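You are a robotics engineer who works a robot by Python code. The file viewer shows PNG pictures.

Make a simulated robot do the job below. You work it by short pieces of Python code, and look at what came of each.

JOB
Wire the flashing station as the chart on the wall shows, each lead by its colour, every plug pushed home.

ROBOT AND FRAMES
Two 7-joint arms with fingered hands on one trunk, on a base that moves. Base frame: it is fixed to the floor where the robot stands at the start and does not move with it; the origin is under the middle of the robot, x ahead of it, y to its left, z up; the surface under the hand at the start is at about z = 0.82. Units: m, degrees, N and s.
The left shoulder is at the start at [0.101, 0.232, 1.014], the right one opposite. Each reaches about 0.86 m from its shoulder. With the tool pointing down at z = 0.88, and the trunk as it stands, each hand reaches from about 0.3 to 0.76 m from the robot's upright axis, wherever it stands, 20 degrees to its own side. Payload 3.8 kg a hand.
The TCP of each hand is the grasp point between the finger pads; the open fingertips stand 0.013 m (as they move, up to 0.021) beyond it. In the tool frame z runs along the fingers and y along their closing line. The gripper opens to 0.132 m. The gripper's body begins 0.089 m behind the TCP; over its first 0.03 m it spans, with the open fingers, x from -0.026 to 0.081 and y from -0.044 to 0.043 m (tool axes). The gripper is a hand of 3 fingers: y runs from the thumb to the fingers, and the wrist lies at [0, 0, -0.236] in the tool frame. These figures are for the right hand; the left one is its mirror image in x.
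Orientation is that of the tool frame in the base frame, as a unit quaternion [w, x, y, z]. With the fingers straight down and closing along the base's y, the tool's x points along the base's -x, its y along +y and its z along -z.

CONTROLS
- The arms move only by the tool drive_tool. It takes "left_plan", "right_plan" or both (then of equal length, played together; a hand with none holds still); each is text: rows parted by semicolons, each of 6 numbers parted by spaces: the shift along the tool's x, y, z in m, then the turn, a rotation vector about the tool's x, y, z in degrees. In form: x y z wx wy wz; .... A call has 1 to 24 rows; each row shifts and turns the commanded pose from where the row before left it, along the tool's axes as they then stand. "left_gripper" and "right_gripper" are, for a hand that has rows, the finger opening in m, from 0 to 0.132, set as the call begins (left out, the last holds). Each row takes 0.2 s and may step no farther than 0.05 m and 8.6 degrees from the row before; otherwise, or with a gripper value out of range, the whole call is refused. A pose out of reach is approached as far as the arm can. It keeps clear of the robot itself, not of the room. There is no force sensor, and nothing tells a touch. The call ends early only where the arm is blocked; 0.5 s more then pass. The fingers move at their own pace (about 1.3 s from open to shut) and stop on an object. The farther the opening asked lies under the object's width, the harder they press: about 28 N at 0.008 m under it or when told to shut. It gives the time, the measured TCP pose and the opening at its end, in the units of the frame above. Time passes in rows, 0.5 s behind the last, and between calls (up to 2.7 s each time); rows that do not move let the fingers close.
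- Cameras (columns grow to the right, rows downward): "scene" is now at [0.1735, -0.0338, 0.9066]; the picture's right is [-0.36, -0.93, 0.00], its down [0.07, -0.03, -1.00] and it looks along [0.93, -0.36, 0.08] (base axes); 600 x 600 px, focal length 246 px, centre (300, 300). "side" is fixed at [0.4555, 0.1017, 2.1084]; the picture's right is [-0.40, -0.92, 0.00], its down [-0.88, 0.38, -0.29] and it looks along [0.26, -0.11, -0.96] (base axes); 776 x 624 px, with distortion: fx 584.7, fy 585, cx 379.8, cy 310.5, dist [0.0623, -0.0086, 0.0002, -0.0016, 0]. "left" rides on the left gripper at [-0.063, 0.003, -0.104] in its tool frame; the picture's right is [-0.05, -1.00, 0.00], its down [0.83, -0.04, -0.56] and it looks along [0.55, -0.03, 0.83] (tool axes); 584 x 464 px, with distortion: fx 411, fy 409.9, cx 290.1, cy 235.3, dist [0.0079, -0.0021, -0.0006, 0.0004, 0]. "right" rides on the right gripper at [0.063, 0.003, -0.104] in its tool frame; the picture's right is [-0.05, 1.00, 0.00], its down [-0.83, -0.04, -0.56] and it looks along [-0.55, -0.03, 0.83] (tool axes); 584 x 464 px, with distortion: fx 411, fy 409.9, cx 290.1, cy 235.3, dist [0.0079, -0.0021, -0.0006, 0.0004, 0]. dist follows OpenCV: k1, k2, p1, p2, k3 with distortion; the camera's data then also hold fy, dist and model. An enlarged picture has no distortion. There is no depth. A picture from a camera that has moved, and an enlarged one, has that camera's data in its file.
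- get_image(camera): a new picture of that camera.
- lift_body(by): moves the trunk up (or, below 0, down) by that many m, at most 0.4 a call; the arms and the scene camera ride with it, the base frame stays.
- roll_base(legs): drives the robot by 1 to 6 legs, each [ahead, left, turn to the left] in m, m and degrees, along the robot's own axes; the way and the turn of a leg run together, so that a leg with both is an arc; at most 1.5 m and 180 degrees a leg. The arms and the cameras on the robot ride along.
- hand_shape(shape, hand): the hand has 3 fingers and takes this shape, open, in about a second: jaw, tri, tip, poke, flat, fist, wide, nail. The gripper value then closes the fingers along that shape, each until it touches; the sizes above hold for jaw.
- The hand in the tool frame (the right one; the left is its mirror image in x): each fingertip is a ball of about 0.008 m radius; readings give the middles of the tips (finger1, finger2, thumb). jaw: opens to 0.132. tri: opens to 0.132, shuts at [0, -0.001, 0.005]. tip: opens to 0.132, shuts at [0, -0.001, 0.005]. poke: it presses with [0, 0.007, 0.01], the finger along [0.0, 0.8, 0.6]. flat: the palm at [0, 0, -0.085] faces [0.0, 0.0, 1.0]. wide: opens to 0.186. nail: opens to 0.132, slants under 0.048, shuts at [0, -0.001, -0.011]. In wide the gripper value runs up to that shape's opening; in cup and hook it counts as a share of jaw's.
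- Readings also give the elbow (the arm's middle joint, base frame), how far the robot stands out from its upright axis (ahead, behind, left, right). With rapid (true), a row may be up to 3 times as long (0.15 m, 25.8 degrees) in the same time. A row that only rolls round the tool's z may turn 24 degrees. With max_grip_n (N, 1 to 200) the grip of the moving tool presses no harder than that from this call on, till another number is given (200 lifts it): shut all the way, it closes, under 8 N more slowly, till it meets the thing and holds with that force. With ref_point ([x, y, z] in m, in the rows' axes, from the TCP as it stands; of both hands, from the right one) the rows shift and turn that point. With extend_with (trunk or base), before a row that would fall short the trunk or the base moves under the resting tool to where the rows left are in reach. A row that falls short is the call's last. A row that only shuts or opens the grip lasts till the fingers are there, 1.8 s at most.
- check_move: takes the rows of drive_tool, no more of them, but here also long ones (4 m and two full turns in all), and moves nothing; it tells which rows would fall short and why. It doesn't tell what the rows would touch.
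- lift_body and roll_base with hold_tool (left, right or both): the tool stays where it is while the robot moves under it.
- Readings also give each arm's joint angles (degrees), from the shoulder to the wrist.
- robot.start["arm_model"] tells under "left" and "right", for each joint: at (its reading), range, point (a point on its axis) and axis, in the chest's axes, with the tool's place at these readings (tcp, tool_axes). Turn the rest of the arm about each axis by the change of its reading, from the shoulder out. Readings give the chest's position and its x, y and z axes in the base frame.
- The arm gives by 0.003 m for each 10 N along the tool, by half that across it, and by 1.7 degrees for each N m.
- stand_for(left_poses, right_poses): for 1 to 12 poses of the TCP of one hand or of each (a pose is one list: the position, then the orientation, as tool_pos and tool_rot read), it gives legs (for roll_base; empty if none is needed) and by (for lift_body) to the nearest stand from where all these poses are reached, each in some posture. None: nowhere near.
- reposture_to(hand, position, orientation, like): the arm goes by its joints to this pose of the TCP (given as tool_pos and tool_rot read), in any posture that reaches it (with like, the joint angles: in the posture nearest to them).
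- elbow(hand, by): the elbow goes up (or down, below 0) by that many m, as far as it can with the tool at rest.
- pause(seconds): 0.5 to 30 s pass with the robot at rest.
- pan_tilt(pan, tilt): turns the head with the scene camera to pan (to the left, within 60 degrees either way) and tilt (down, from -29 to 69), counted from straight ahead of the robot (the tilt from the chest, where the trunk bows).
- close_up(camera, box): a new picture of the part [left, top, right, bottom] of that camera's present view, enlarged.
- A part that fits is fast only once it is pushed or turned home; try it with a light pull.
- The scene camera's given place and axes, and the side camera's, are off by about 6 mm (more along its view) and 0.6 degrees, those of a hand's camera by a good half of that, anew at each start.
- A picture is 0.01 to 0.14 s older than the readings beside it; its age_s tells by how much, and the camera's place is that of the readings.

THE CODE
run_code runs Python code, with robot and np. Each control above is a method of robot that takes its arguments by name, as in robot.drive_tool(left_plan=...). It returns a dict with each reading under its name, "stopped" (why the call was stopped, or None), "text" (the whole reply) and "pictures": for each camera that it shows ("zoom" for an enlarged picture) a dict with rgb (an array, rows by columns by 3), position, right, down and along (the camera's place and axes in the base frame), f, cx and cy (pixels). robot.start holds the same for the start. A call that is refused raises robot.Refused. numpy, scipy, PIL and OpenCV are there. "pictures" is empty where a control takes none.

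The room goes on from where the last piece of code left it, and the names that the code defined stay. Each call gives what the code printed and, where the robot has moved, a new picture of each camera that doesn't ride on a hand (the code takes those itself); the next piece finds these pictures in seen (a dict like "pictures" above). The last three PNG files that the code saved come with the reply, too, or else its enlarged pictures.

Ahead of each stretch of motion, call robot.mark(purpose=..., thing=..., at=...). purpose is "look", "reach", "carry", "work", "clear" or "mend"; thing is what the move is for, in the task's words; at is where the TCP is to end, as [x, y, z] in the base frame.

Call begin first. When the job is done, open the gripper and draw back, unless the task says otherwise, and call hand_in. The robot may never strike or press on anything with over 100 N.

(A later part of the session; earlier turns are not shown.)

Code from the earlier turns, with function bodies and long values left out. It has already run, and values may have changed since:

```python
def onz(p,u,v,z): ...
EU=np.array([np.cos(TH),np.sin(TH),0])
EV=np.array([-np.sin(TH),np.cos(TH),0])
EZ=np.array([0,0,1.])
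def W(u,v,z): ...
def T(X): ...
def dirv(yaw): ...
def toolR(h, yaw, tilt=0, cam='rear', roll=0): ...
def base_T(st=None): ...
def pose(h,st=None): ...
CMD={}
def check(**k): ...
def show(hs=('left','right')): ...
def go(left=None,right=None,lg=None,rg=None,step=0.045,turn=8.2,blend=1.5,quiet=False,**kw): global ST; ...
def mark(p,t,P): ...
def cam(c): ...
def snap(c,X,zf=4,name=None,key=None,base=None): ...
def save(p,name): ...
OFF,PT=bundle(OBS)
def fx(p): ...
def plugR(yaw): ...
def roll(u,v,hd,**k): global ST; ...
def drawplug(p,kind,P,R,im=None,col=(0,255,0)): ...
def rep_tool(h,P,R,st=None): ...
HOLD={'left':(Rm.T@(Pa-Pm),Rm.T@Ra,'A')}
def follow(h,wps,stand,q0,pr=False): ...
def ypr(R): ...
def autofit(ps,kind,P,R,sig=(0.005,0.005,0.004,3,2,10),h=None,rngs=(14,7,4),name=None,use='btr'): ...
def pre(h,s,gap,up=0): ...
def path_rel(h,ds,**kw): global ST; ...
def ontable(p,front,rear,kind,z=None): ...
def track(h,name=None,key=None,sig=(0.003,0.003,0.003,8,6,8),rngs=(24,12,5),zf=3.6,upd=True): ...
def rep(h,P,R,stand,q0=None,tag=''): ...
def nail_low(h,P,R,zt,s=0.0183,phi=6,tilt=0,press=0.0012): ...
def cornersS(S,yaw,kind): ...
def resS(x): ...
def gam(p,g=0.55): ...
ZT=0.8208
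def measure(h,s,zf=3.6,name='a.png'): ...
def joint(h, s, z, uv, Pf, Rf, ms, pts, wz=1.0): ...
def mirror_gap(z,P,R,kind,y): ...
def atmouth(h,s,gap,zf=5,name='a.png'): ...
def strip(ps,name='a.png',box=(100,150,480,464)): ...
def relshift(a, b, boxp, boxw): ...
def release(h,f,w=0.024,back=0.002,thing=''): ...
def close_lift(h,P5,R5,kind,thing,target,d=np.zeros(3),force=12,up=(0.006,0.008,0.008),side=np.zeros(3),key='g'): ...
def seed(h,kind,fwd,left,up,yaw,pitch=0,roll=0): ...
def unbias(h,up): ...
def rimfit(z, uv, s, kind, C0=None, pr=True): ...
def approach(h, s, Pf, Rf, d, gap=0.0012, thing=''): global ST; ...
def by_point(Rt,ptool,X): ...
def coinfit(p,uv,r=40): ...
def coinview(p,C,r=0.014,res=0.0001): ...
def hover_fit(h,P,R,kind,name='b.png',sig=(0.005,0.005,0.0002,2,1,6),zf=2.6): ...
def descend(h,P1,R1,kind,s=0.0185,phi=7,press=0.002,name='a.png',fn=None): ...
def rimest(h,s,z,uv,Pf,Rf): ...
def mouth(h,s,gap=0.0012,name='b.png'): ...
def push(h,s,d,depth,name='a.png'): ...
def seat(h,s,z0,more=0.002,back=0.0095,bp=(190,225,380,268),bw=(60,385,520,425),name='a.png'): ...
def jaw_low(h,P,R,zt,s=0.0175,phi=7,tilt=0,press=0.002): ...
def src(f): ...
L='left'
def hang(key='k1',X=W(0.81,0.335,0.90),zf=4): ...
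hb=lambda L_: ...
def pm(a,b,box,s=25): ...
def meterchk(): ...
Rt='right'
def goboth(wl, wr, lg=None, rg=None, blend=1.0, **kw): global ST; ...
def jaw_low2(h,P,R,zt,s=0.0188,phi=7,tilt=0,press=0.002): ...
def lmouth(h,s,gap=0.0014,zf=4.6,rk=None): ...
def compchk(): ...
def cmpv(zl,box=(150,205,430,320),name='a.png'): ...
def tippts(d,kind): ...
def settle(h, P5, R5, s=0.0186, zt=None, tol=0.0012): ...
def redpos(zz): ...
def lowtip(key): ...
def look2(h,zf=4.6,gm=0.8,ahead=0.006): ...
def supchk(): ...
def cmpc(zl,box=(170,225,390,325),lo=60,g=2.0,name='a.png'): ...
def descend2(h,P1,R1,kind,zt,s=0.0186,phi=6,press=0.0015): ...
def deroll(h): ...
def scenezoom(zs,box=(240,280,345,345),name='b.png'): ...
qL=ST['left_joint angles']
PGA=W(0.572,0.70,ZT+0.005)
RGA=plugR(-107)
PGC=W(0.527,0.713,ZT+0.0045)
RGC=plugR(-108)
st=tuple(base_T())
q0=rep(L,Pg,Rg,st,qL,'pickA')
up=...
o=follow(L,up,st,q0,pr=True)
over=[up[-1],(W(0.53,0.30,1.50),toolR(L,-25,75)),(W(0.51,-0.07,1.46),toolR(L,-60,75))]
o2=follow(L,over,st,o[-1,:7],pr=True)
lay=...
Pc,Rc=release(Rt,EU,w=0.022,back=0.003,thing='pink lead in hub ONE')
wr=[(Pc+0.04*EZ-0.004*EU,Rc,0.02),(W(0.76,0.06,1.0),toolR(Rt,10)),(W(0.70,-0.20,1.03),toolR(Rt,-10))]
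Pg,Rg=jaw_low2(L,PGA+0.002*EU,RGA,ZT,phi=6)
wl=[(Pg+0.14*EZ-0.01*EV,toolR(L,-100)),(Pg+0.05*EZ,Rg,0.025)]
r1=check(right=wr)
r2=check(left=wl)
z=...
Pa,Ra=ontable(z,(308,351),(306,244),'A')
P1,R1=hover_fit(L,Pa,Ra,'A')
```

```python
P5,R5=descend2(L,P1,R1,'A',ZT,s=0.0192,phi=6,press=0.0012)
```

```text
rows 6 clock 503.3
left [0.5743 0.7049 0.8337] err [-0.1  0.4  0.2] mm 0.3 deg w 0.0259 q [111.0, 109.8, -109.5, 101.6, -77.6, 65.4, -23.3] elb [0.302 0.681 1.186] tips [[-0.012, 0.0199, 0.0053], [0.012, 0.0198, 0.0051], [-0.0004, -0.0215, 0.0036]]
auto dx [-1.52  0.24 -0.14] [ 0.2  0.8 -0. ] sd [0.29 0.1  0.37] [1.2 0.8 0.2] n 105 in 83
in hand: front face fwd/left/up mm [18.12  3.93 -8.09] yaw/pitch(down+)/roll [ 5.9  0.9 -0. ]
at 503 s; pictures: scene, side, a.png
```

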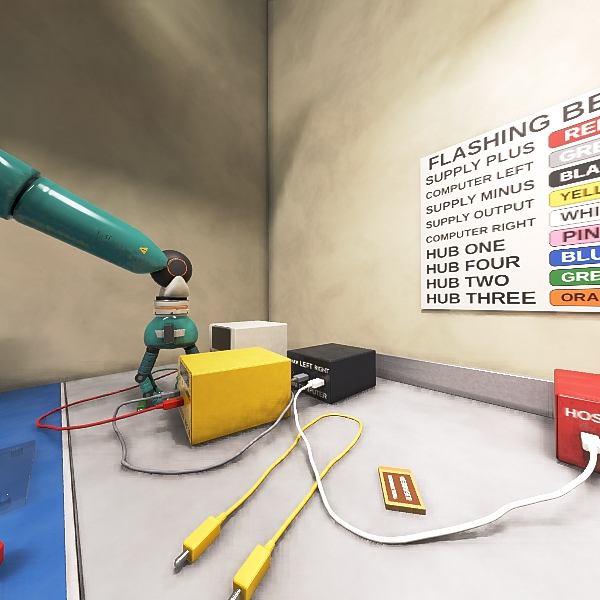

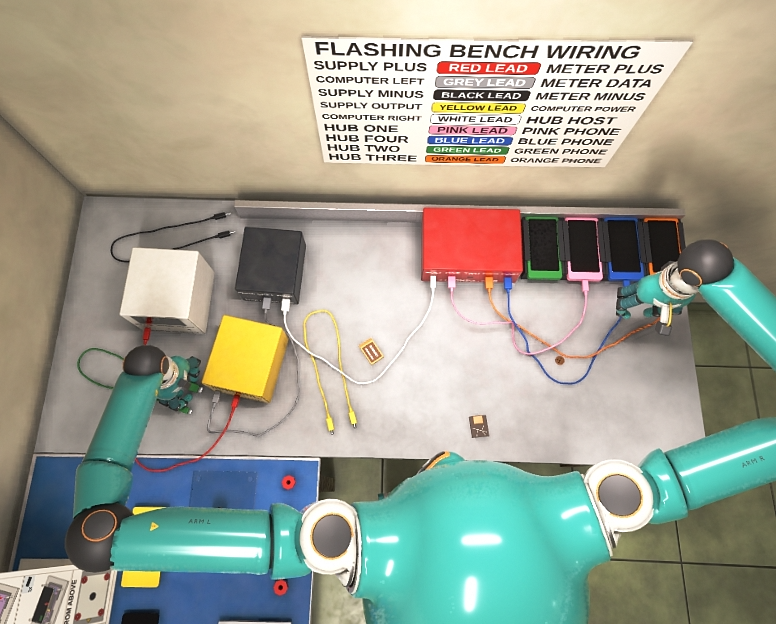

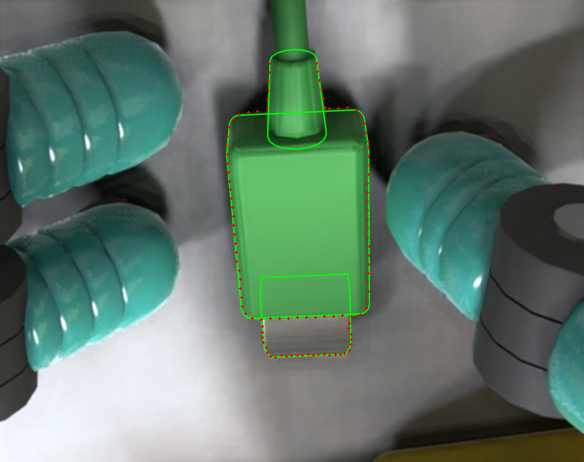

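```python
f=dirv(ypr(R5)[0]); l=dirv(ypr(R5)[0]+90)
path_rel(L,[-0.0009*f+0.001*l]); show((L,))
Pm,Rm=pose(L); fw=(P5-Pm)@f; print(fw)
if 0.0184<fw<0.0208:
    r=close_lift(L,P5,R5,'A','green lead to hub TWO',PT['two']-0.03*EU,key='g')
```

```text
left [0.5765 0.7041 0.8341] err [ 0.9 -0.9  0.6] mm 0.3 deg w 0.0261 q [111.0, 109.5, -109.5, 101.2, -77.5, 65.4, -23.5] elb [0.303 0.681 1.189] tips [[-0.012, 0.0199, 0.0053], [0.0127, 0.0213, 0.0045], [-0.0004, -0.0215, 0.0036]]
0.018365598727164242
at 504 s; pictures: scene, side
```

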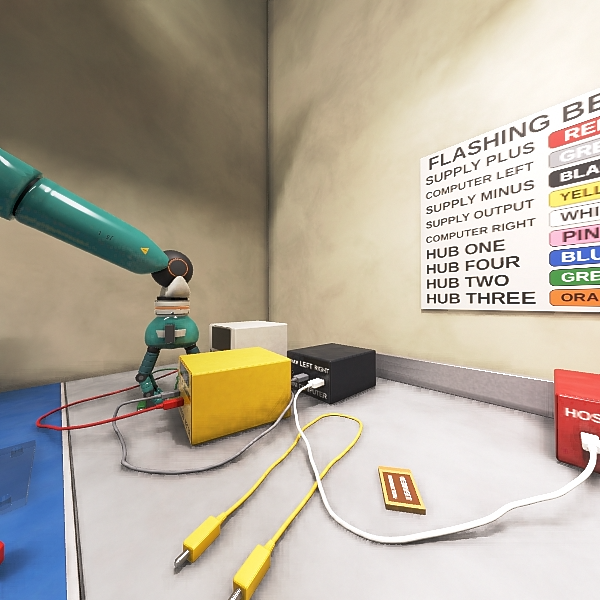

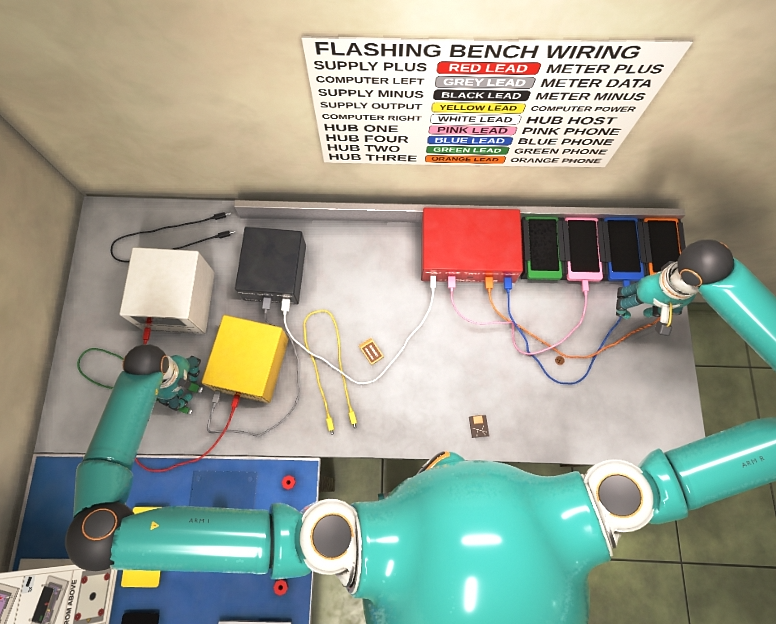

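```python
z=fx(snap(L,(290,225),2.5,key='dn')); P5b,R5b=autofit(z,'A',P5,R5,h=L,sig=(0.004,0.004,0.0005,3,2,5),rngs=(16,8,5,4),name='a.png'); rep_tool(L,P5b,R5b)
print((P5b-Pm)@f)
```

```text
auto dx [ 1.27  1.29 -0.12] [ 0.   0.1 -0.1] sd [0.31 0.11 0.38] [1.2 0.7 0.3] n 104 in 83
in hand: front face fwd/left/up mm [19.42  2.98 -8.62] yaw/pitch(down+)/roll [5.9 1.  0. ]
0.019633037829132616
at 504 s; pictures: a.png
```

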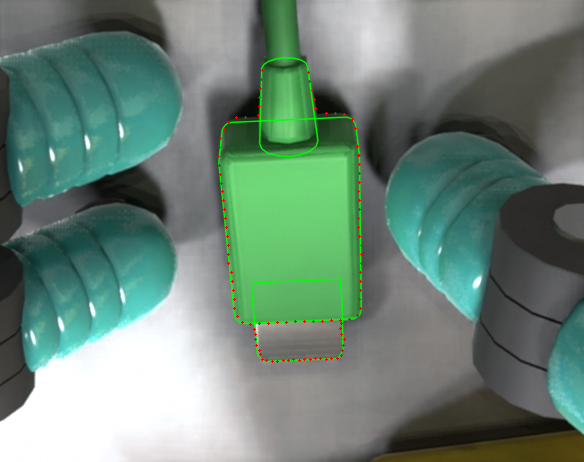

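```python
r=close_lift(L,P5b,R5b,'A','green lead to hub TWO',PT['two']-0.03*EU,key='g')
```

```text
left [0.5769 0.7036 0.8549] err [ 1.2 -1.4 -0.6] mm 0.1 deg w 0.0126 q [112.4, 111.0, -107.0, 102.0, -77.4, 69.2, -23.2] elb [0.297 0.679 1.189] tips [[-0.0116, 0.0097, 0.0048], [0.0126, 0.0142, 0.0047], [0.0005, -0.0157, 0.0024]]
auto dx [ 1.3  -1.33  0.69] [ 3.9 -2.   0.2] sd [0.62 0.09 0.74] [1.3 0.8 0.3] n 77 in 59
in hand: front face fwd/left/up mm [20.86  1.8  -7.95] yaw/pitch(down+)/roll [ 6. -1.  4.]
at 506 s; pictures: scene, side, a.png
```

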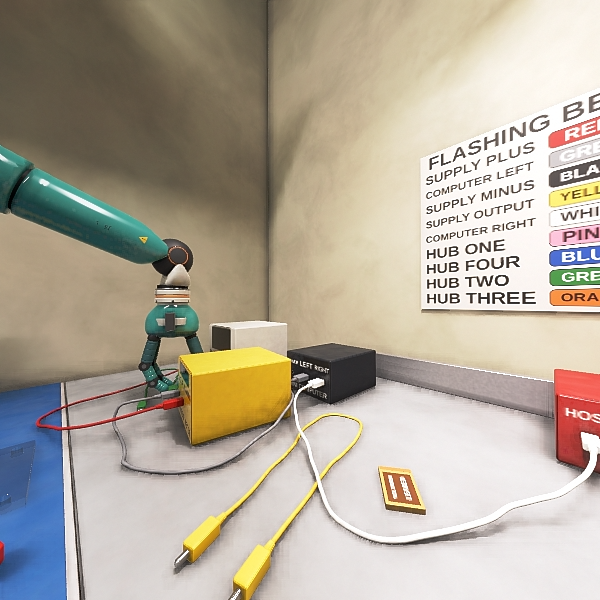

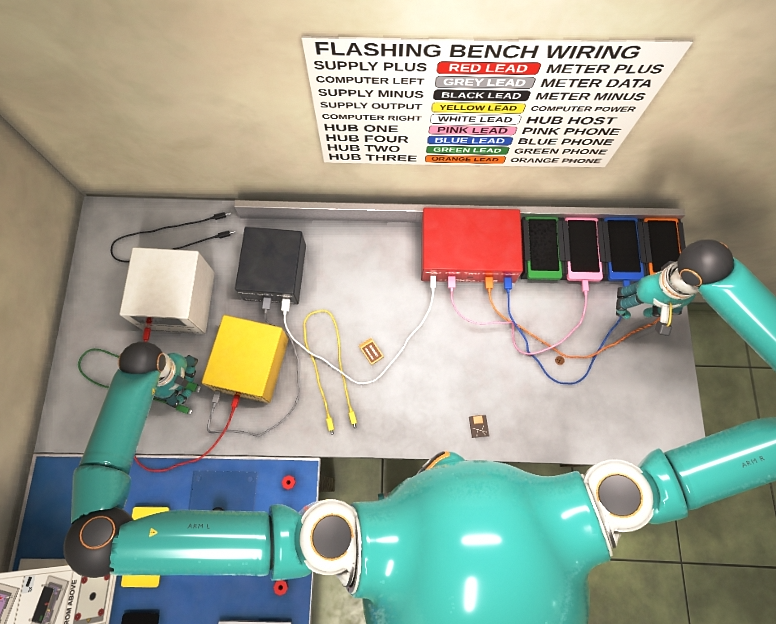

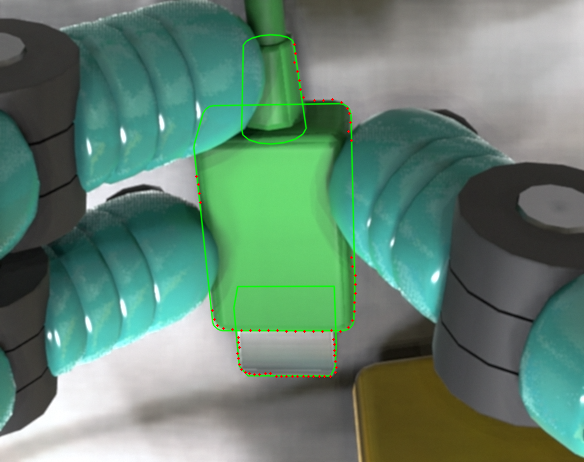

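```python
wl=[(W(0.578,0.70,0.90),toolR(L,-110,5),0.03),(W(0.565,0.61,1.03),toolR(L,-80,22),0.03),(W(0.55,0.57,1.18),toolR(L,-42,47),0.03)]
r=check(left=wl)
if 'every row' in r['text']:
    go(left=wl,blend=1.2)
    zs=snap('scene',W(0.55,0.72,0.93),2.2,key='s1'); save(gam(zs,0.9),'a.png')
    zg=snap('side',W(0.56,0.76,0.825),3.2,key='g5'); save(gam(zg,1.0),'b.png')
```

```text
N 14 every row is in reach
left fingertips at the last pose, as now bent (base frame): [[0.727, 0.286, 1.168], [0.73, 0.27, 1.185], [0.753, 0.29, 1.178]]
rows 14 clock 509.6
left [0.5494 0.5692 1.1783] err [-0.6 -0.8 -1.7] mm 0.3 deg w 0.0 q [134.5, 133.0, -76.7, 109.0, -40.8, 84.8, 56.6] elb [0.177 0.661 1.17 ] tips [[-0.0116, 0.0019, 0.0039], [0.0122, 0.0029, 0.0044], [-0.0003, -0.0043, 0.0023]]
at 510 s; pictures: scene, side, a.png, b.png
```

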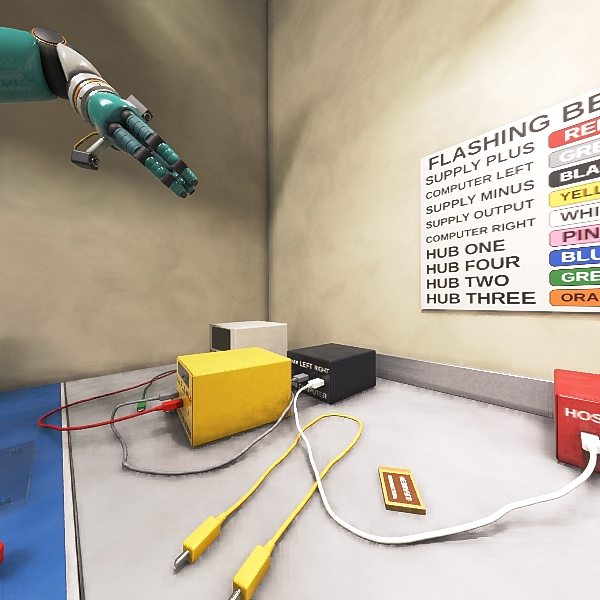

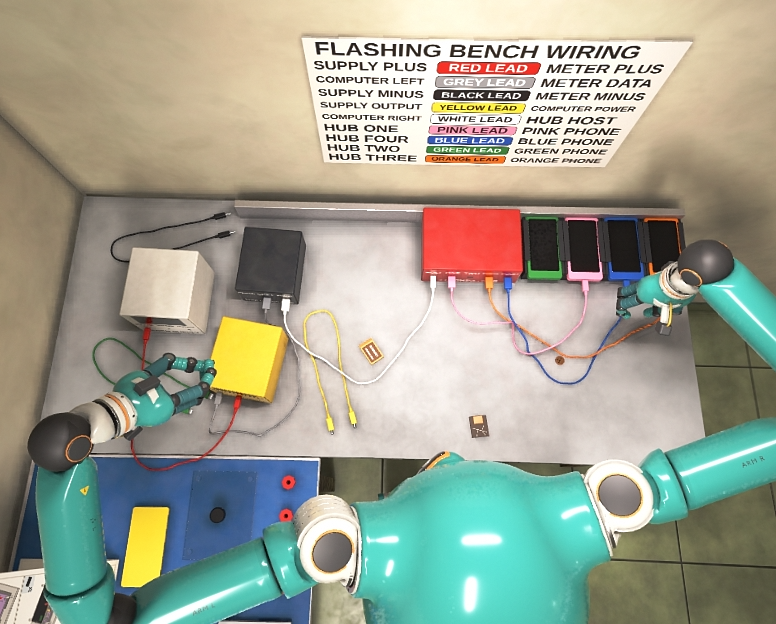

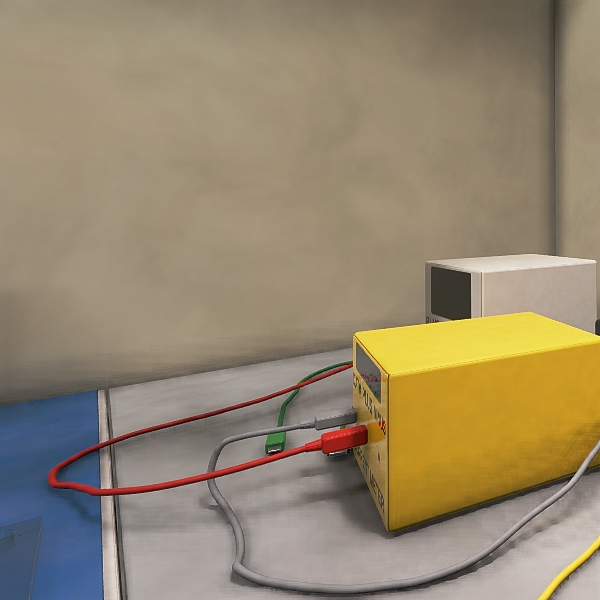

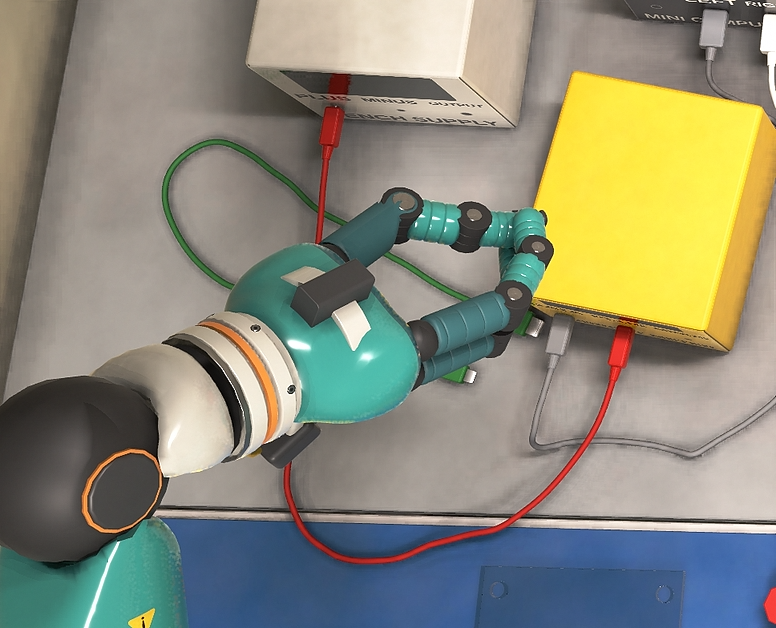

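```python
HOLD.pop(L,None)
meterchk()
zm=snap('side',W(0.60,0.61,0.86),6,key='g6'); save(gam(zm,1.0),'a.png')
zs=snap('scene',W(0.55,0.63,0.85),6,key='s1'); save(gam(zs,0.9),'b.png')
for st in [(0.256,0.02,5),(0.256,0.0,9),(0.256,0.05,0),(0.256,0.08,-5),(0.28,0.05,0)]:
    q=rep(L,*nail_low(L,PGC,RGC,ZT),st,[115,109,-115,98,-77,65,-25],'pickC')
    rep(L,PT['pgreen']-0.02*EU-0.008*EZ,toolR(L,-6),st,[113,12,-70,53,-95,92,136],'pgreen')
    rep(Rt,W(0.53,0.20,0.834),toolR(Rt,126),st,[113,26,-82,126,85,-83,-86],'pickA')
```

```text
meter px (1.7/mm) [(np.int64(5), np.int64(-4), 0.98), (np.int64(1), np.int64(-5), 0.95), (np.int64(5), np.int64(-3), 0.94)] computer (np.int64(0), np.int64(0), 0.98)
pickC left [0.26 0.02 5.  ] [ 110.  114. -123.   78.  -64.   61.  -53.] err 0.0 mm 0.0 deg margin 24 j3
pgreen left [0.26 0.02 5.  ] [114.   3. -70.  41. -96.  90. 140.] err 0.0 mm 0.0 deg margin 25 j6
pickA right [0.26 0.02 5.  ] [116.  10. -81. 101.  88. -84. -96.] err 0.0 mm 0.0 deg margin 31 j6
pickC left [0.26 0.   9.  ] [ 106.  106. -118.   71.  -60.   62.  -57.] err 0.0 mm 0.0 deg margin 29 j3
pgreen left [0.26 0.   9.  ] [116.   0. -70.  37. -96.  90. 136.] err 0.0 mm 0.0 deg margin 23 j2
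pickA right [0.26 0.   9.  ] [115.  11. -81.  99.  88. -84. -95.] err 0.0 mm 0.0 deg margin 31 j6
pickC left [0.26 0.05 0.  ] [ 113.  125. -123.   88.  -71.   62.  -47.] err 0.0 mm 0.0 deg margin 22 j2
pgreen left [0.26 0.05 0.  ] [114.   6. -70.  43. -96.  90. 144.] err 0.0 mm 0.0 deg margin 25 j6
pickA right [0.26 0.05 0.  ] [116.  10. -81. 104.  88. -84. -98.] err 0.0 mm 0.0 deg margin 31 j6
pickC left [ 0.26  0.08 -5.  ] [  79.  130. -105.   97.  -59.   50.  -49.] err 0.0 mm 0.0 deg margin 17 j2
pgreen left [ 0.26  0.08 -5.  ] [113.   9. -70.  44. -96.  90. 147.] err 0.0 mm 0.0 deg margin 25 j7
pickA right [ 0.26  0.08 -5.  ] [ 116.   11.  -81.  106.   87.  -83. -101.] err 0.0 mm 0.0 deg margin 32 j6
pickC left [0.28 0.05 0.  ] [ 103.  128. -117.   91.  -68.   59.  -49.] err 0.0 mm 0.0 deg margin 19 j2
pgreen left [0.28 0.05 0.  ] [112.  10. -70.  53. -96.  91. 151.] err 0.0 mm 0.0 deg margin 21 j7
pickA right [0.28 0.05 0.  ] [116.   9. -81. 106.  87. -84. -94.] err 0.0 mm 0.0 deg margin 31 j6
at 510 s; pictures: a.png, b.png
```

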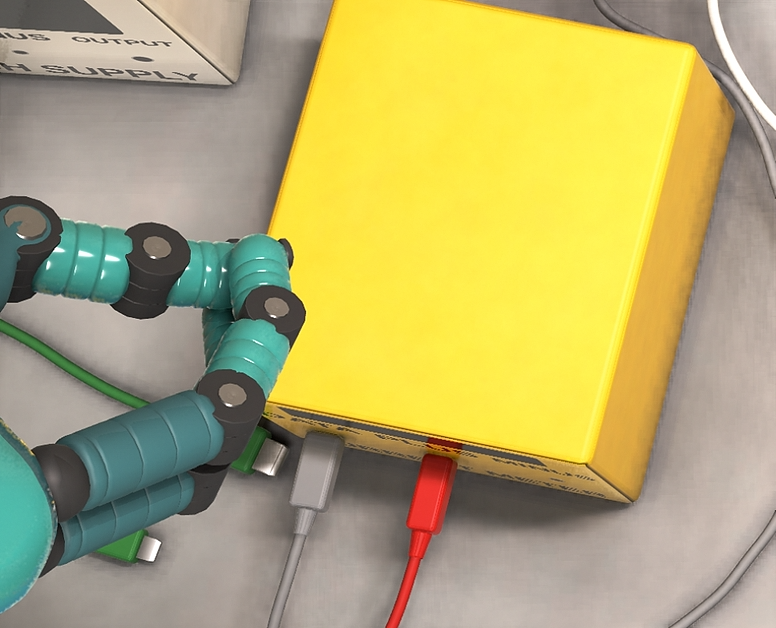

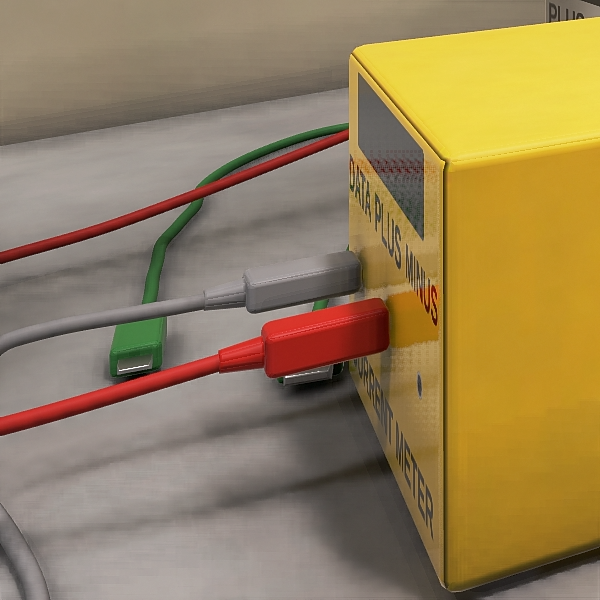

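```python
zc=snap('side',W(0.53,0.70,0.825),6,key='g7')
print(T(onz(zm,141,547,ZT+0.009)).round(4),T(onz(zm,158,551,ZT+0.006)).round(4),T(onz(zm,259,449,ZT+0.01)).round(4),T(onz(zm,283,461,ZT+0.007)).round(4))
PGC=onz(zm,141,547,ZT+0.009)+0.002*EU; PGC[2]=ZT+0.0045; RGC=plugR(-108)
Pg,Rg=nail_low(L,PGC,RGC,ZT,s=0.0185,phi=7,press=0.002)
mark('mend','green lead, small plug',Pg)
roll(0.256,0.03,3); show()
wl=[(W(0.545,0.66,1.06),toolR(L,-95,15)),(Pg+0.15*EZ,Rg)]
r=check(left=wl)
```

```text
[0.5192 0.6975 0.8298] [0.5182 0.6922 0.8268] [0.555  0.6587 0.8308] [0.5513 0.6504 0.8278]
base [0.254 0.03  2.4  ] None
left [0.5971 0.4431 1.1784]  w 0.0 q [134.5, 133.0, -76.8, 109.0, -40.8, 84.8, 56.4] elb [0.236 0.578 1.168] tips [[-0.0116, 0.0019, 0.0039], [0.0122, 0.0029, 0.0044], [-0.0003, -0.0043, 0.0023]]
right [ 0.6657 -0.3389  1.0347]  w 0.0217 q [111.1, 107.6, -67.4, 114.5, 112.8, -100.3, -35.5] elb [ 0.423 -0.497  1.205] tips [[0.0121, 0.0188, 0.0053], [-0.0115, 0.0193, 0.0047], [-0.0008, -0.0196, 0.0041]]
N 12 every row is in reach
left fingertips at the last pose, as now bent (base frame): [[0.786, 0.439, 0.962], [0.767, 0.424, 0.962], [0.781, 0.426, 0.964]]
at 511 s; pictures: scene, side, 1718_zoom.png
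```

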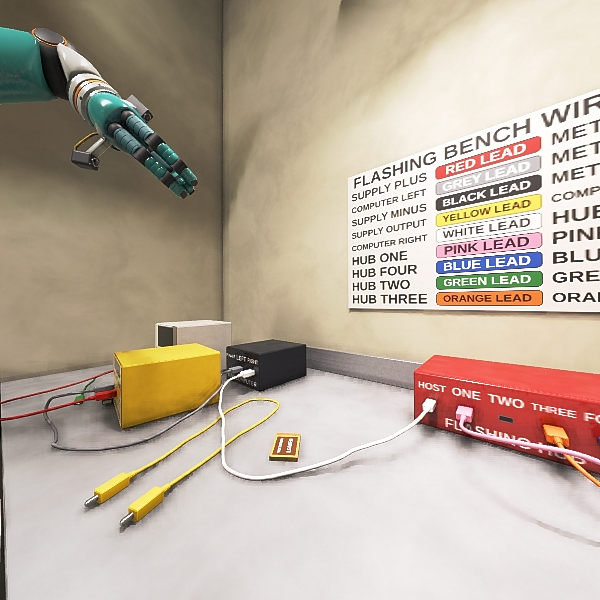

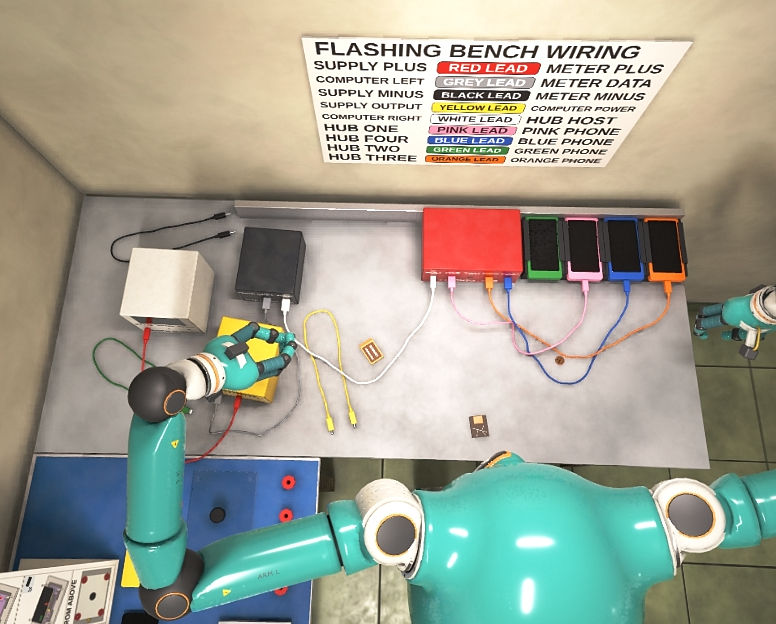

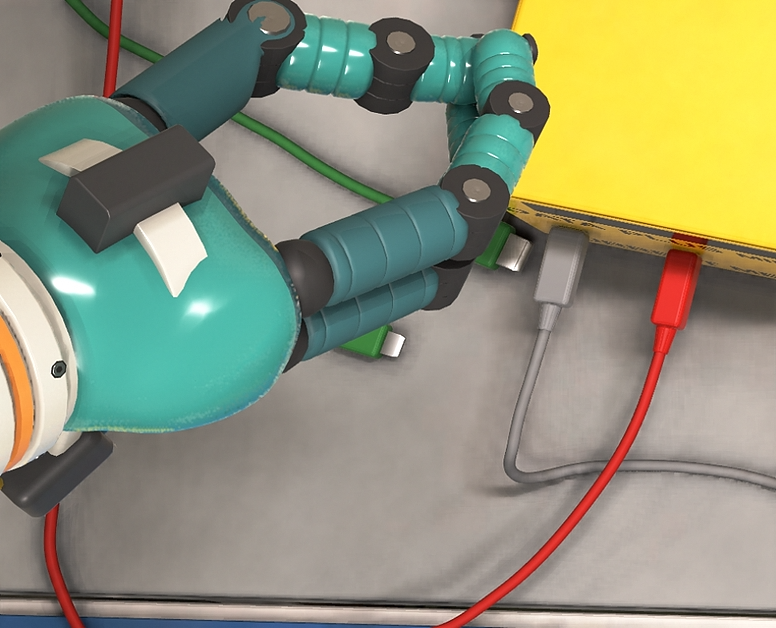

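```python
go(left=wl,blend=1.2)
ST=robot.hand_shape(shape='nail',hand='left'); CMD.pop(L,None)
go(left=[(Pg+0.04*EZ,Rg,0.016)],lg=0.019)
P1,R1=hover_fit(L,PGC,RGC,'C')
```

```text
rows 12 clock 514.1
left [0.5276 0.716  0.9651] err [ 0.7  1.  -0.7] mm 0.5 deg w 0.0 q [121.6, 128.0, -100.7, 84.8, -78.2, 92.4, -46.4] elb [0.262 0.58  1.182] tips [[-0.0116, 0.0019, 0.0039], [0.0122, 0.0029, 0.0044], [-0.0003, -0.0043, 0.0023]]
rows 9 clock 517.3
left [0.5258 0.7138 0.8549] err [-1.1 -1.3 -0.9] mm 0.3 deg w 0.0226 q [121.4, 125.9, -120.7, 87.6, -76.1, 72.0, -46.5] elb [0.271 0.583 1.177] tips [[-0.0126, 0.0175, -0.0102], [0.0112, 0.0185, -0.0109], [0.0011, -0.0219, -0.0109]]
auto dx [-3.05  0.99 -0.03] [-0.4 -0.2  2.8] sd [0.17 0.1  0.2 ] [1.4 0.9 0.3] n 86 in 72
[0.5231 0.7001 0.8253] [-105.2   -0.2   -0.4]
at 517 s; pictures: scene, side, b.png
```

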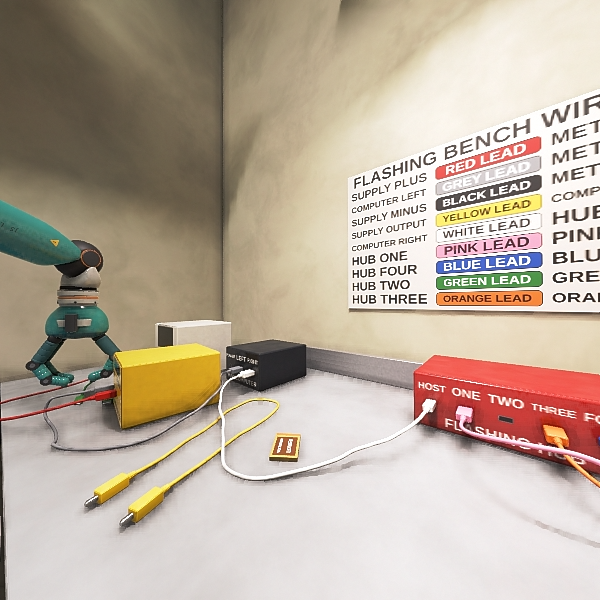

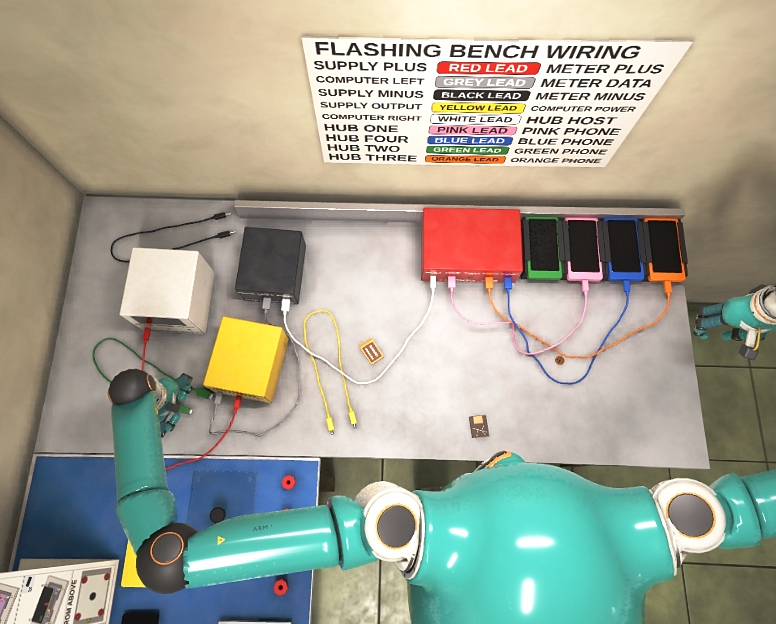

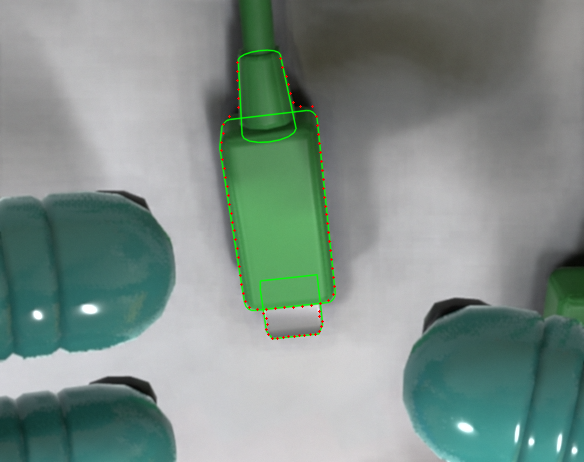

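```python
P5,R5=descend(L,P1,R1,'C',s=0.0185,phi=6,press=0.0012)
```

```text
rows 5 clock 518.8
left [0.5274 0.7182 0.8167] err [-1.7 -1.  -0.8] mm 0.6 deg w 0.0196 q [119.3, 121.8, -127.5, 84.9, -71.4, 63.6, -45.1] elb [0.291 0.585 1.179] tips [[-0.0117, 0.0169, -0.0112], [0.0112, 0.0185, -0.0109], [0.0002, -0.0191, -0.012]]
auto dx [ 0.08 -0.1  -0.83] [ 0.5 -0.2 -0.2] sd [0.4  0.09 0.45] [1.1 0.6 0.2] n 97 in 84
in hand: front face fwd/left/up mm [18.61  2.57  7.66] yaw/pitch(down+)/roll [ 6.1 -0.1  0. ]
at 519 s; pictures: scene, side, a.png
```

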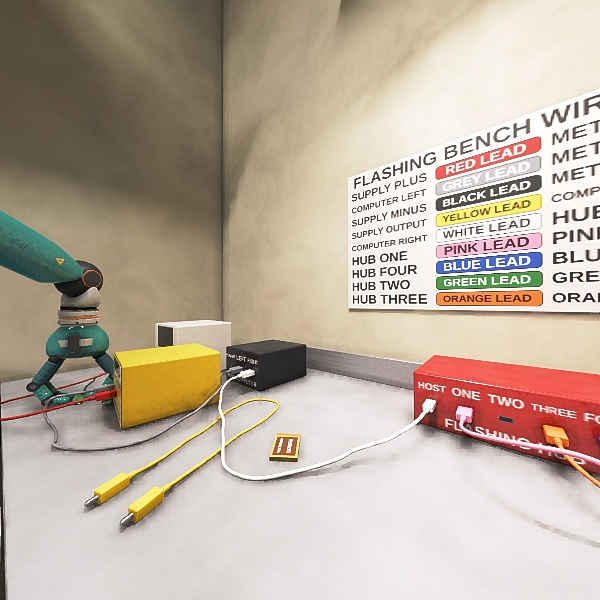

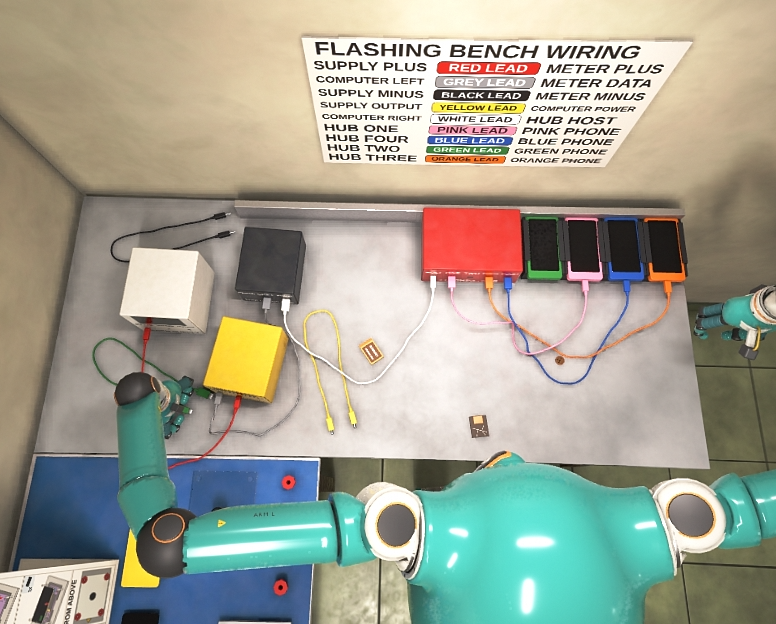

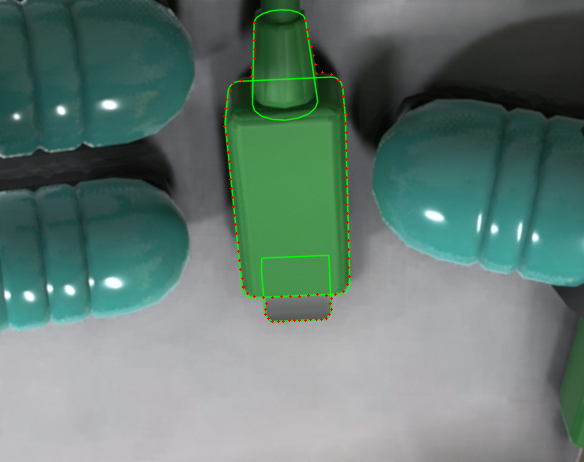

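```python
r=close_lift(L,P5,R5,'C','green lead to the green phone',PT['pgreen']-0.03*EU,key='g')
st=tuple(base_T())
up=[CMD[L],(W(0.527,0.715,0.97),toolR(L,-100,12)),(W(0.53,0.64,1.08),toolR(L,-65,30)),(W(0.54,0.58,1.20),toolR(L,-20,50))]
o=follow(L,up,st,ST['left_joint angles'])
up2=[up[-1],(W(0.54,0.64,1.38),toolR(L,25,68)),(W(0.54,0.64,1.50),toolR(L,35,75))]
o2=follow(L,up2,st,o[-1,:7])
over=[up2[-1],(W(0.54,0.45,1.52),toolR(L,15,75)),(W(0.51,0.25,1.46),toolR(L,-10,75))]
o3=follow(L,over,st,o2[-1,:7])
Pp,Rp=pre(L,'pgreen',0.013)
lay=[over[-1],(W(0.52,0.235,1.385),toolR(L,-12,72)),(W(0.60,0.11,1.25),toolR(L,-20,52)),(W(0.70,-0.01,1.06),toolR(L,-18,24)),(Pp-0.015*EU+0.07*EZ,Rp),(Pp,Rp)]
o4=follow(L,lay,st,o3[-1,:7])
```

```text
left [0.5295 0.7179 0.8409] err [ 0.5 -1.3  1.4] mm 0.5 deg w 0.0065 q [119.0, 123.7, -122.5, 85.8, -73.2, 68.2, -44.3] elb [0.281 0.586 1.176] tips [[-0.0123, 0.0099, -0.0107], [0.0122, 0.0106, -0.0108], [-0.0002, -0.013, -0.0125]]
auto dx [ 0.73 -0.21  0.4 ] [ 0.5 -0.3  1.1] sd [0.57 0.08 0.63] [1.4 0.8 0.2] n 59 in 54
in hand: front face fwd/left/up mm [19.36  2.43  8.06] yaw/pitch(down+)/roll [ 7.2 -0.5  0.5]
[0.25 0.03 2.4 ] N 16 worst 0.0 0.0 at 14 qmin [ 101.  122. -123.   69.  -73.   68.  -45.] qmax [147. 144. -73. 100. -38. 105.  69.]
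[0.25 0.03 2.4 ] N 11 worst 0.0 0.0 at 10 qmin [ 140.  102.  -77.   85. -129.   99.   71.] qmax [167. 142. -35. 101. -62. 114. 108.]
[0.25 0.03 2.4 ] N 11 worst 5.3 7.5 at 5 qmin [ 167.   82.  -54.   85. -129.  114.  102.] qmax [169. 102. -40. 112. -80. 114. 151.]
[0.25 0.03 2.4 ] N 19 worst 0.0 0.0 at 9 qmin [ 129.   10. -105.   53.  -80.   64.  142.] qmax [169.  87. -36. 133. -57. 114. 171.]
at 521 s; pictures: scene, side, a.png
```

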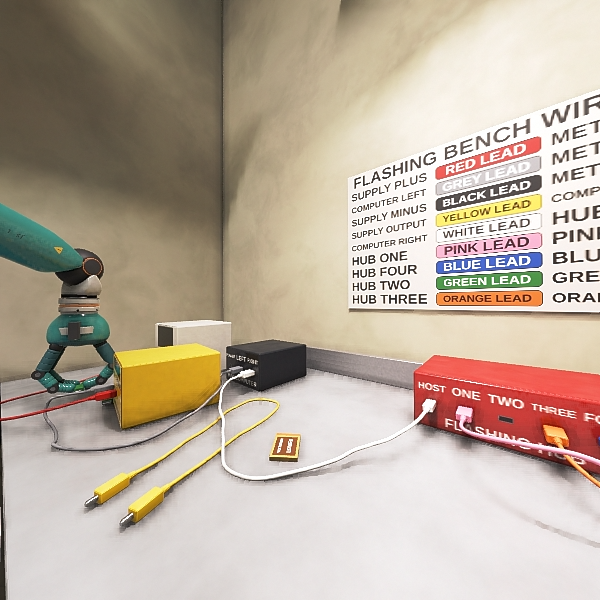

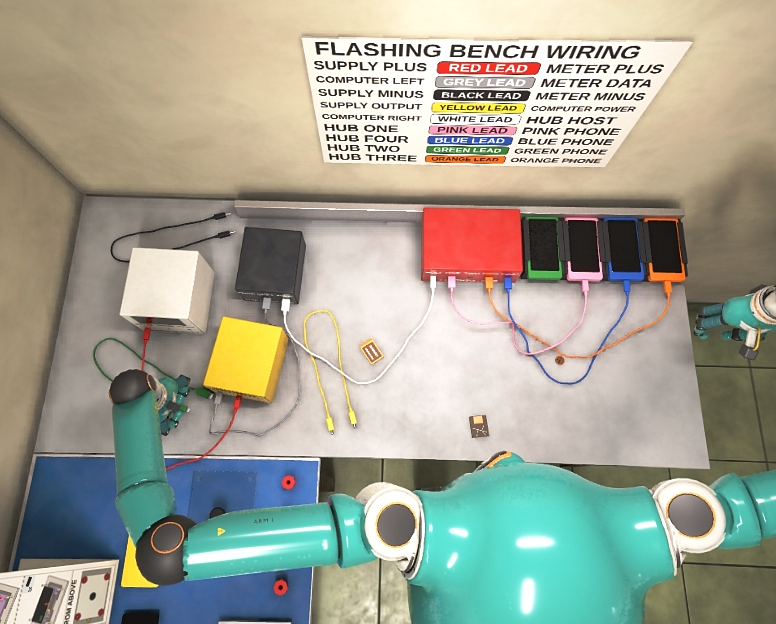

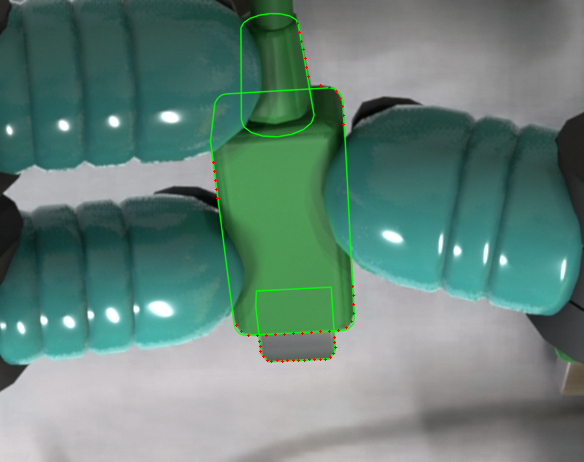

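```python
def trial(y1,y2,y3,y4,t,pr=False):
    up=[CMD[L],(W(0.527,0.715,0.97),toolR(L,-100,12)),(W(0.53,0.65,1.08),toolR(L,-70,28)),(W(0.55,0.59,1.20),toolR(L,y1,52))]
    up2=[(W(0.55,0.655,1.38),toolR(L,(y1+2*y2)/3,t-10)),(W(0.55,0.655,1.49),toolR(L,y2,t))]
    over=[(W(0.545,0.45,1.50),toolR(L,y3,t)),(W(0.515,0.25,1.45),toolR(L,y4,t))]
    lay=[(W(0.525,0.235,1.385),toolR(L,y4,t-5)),(W(0.61,0.11,1.25),toolR(L,-35,55)),(W(0.70,-0.01,1.06),toolR(L,-25,24)),(Pp-0.015*EU+0.07*EZ,Rp),(Pp,Rp)]
    o=follow(L,up+up2+over+lay,st,ST['left_joint angles'],pr=pr); return up,up2,over,lay
for a in [(-20,25,5,-25,88),(-10,30,10,-25,88),(-30,15,0,-25,90),(0,40,15,-20,85)]:
    print(a); trial(*a)
w=trial(-10,30,10,-25,88,pr=True)
```

```text
(-20, 25, 5, -25, 88)
[0.25 0.03 2.4 ] N 49 worst 0.0 0.0 at 15 qmin [  96.   11. -123.   53. -107.   68.  -45.] qmax [156. 144. -33. 136. -35. 107. 162.]
(-10, 30, 10, -25, 88)
[0.25 0.03 2.4 ] N 50 worst 0.0 0.0 at 15 qmin [  96.   11. -123.   53. -113.   68.  -45.] qmax [156. 145. -32. 136. -37. 107. 162.]
(-30, 15, 0, -25, 90)
[0.25 0.03 2.4 ] N 48 worst 0.0 0.0 at 13 qmin [  95.   11. -123.   53.  -95.   68.  -45.] qmax [155. 143. -35. 137. -32. 107. 162.]
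(0, 40, 15, -20, 85)
[0.25 0.03 2.4 ] N 51 worst 0.0 0.0 at 29 qmin [  97.   11. -123.   53. -124.   68.  -45.] qmax [160. 146. -29. 135. -38. 113. 162.]
[0.25 0.03 2.4 ] N 50 worst 0.0 0.0 at 15 qmin [  96.   11. -123.   53. -113.   68.  -45.] qmax [156. 145. -32. 136. -37. 107. 162.]
[[ 119.  123. -123.   85.  -73.   68.  -45.    0.    0.]
 [ 122.  123. -110.   74.  -68.   92.  -42.    0.    0.]
 [ 114.  123.  -90.   68.  -57.  106.  -23.    0.    0.]
 [  96.  131.  -74.   73.  -39.  102.    0.    0.    0.]
 [ 110.  141.  -75.   86.  -39.   91.   28.    0.    0.]
 [ 138.  145.  -74.  101.  -58.   89.   66.    0.    0.]
 [ 156.  140.  -68.  103.  -78.   91.   89.    0.    0.]
 [ 154.  130.  -57.  100.  -97.   87.  101.    0.    0.]
 [ 155.  116.  -46.  100. -112.   95.  110.    0.    0.]
 [ 156.  106.  -38.  108. -103.  104.  123.    0.    0.]
 [ 155.  104.  -33.  117.  -85.   97.  135.    0.    0.]
 [ 151.  107.  -32.  129.  -72.   79.  143.    0.    0.]
 [ 142.   96.  -35.  136.  -73.   79.  150.    0.    0.]
 [ 137.   75.  -46.  133.  -80.   82.  155.    0.    0.]
 [ 135.   55.  -64.  122.  -87.   84.  162.    0.    0.]
 [ 131.   36.  -76.   98.  -85.   84.  160.    0.    0.]
 [ 123.   14.  -81.   58.  -80.   87.  150.    0.    0.]]
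at 521 s; pictures: none, as the robot has not moved
```

```python
wl=[(W(0.527,0.716,0.975),toolR(L,-100,10),0.035),(W(0.54,0.655,1.085),toolR(L,-70,28),0.03),(W(0.57,0.585,1.21),toolR(L,-30,52),0.03)]
r=check(left=wl)
if 'every row' in r['text']:
    go(left=wl,blend=0.8)
    zs=snap('scene',W(0.55,0.70,0.98),2.2,key='s1'); save(gam(zs,0.9),'a.png')
    zg=snap('side',W(0.56,0.76,0.825),3.2,key='g5'); save(gam(zg,1.0),'b.png')
```

```text
N 16 every row is in reach
left fingertips at the last pose, as now bent (base frame): [[0.744, 0.3, 1.208], [0.752, 0.288, 1.227], [0.767, 0.308, 1.218]]
rows 15 clock 524.7
left [0.5671 0.586  1.2103] err [-2.9  1.   0.3] mm 0.4 deg w 0.0064 q [128.1, 138.6, -71.6, 89.2, -43.8, 90.1, 51.4] elb [0.204 0.562 1.172] tips [[-0.0123, 0.0099, -0.0107], [0.0122, 0.0106, -0.0108], [-0.0002, -0.013, -0.0125]]
at 525 s; pictures: scene, side, a.png, b.png
```

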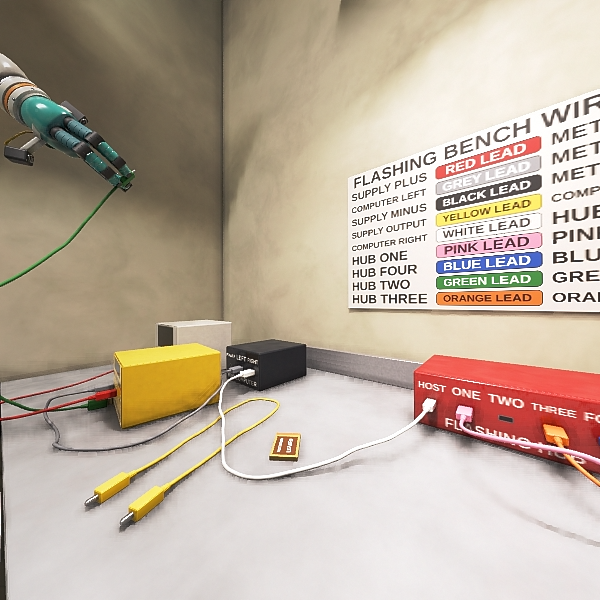

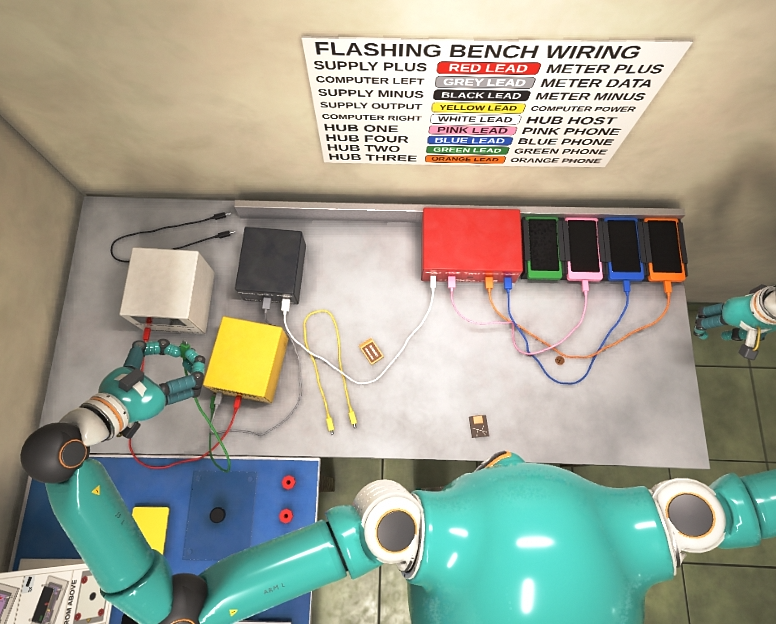

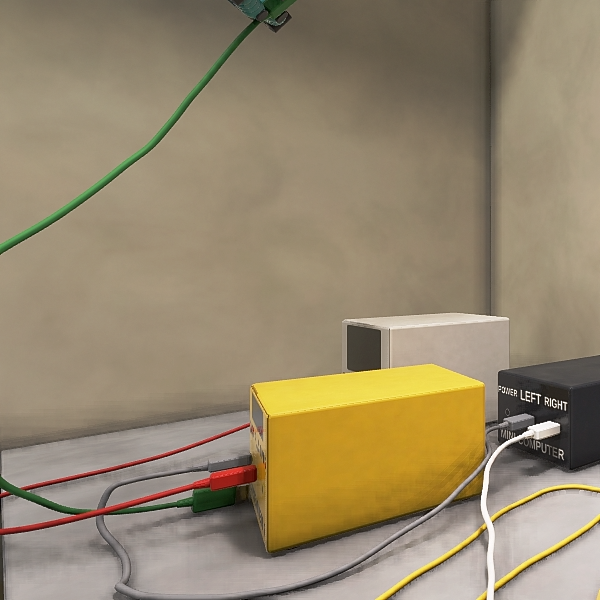

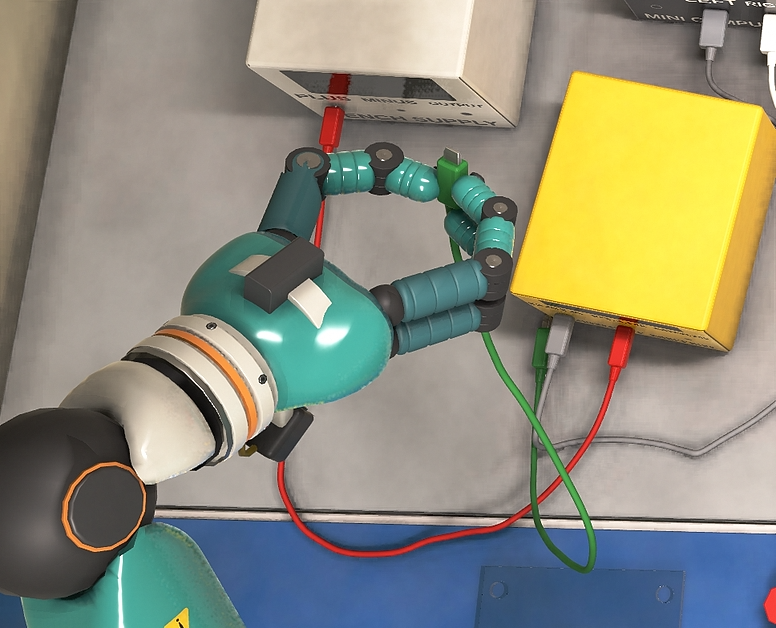

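```python
zg=snap('side',W(0.47,0.63,0.84),6,key='g5'); save(gam(zg,0.9),'a.png')
zs=snap('scene',W(0.47,0.63,0.84),5,key='s1'); save(gam(zs,0.9),'b.png')
z=track(L,'c.png','g',zf=2.8)
```

```text
auto dx [0.27 0.21 0.  ] [ 0.1 -1.7  0.2] sd [0.53 0.09 0.58] [1.6 1.1 0.2] n 63 in 48
in hand: front face fwd/left/up mm [19.6   2.68  8.07] yaw/pitch(down+)/roll [ 7.3 -2.1  0.5]
at 525 s; pictures: a.png, b.png, c.png
```

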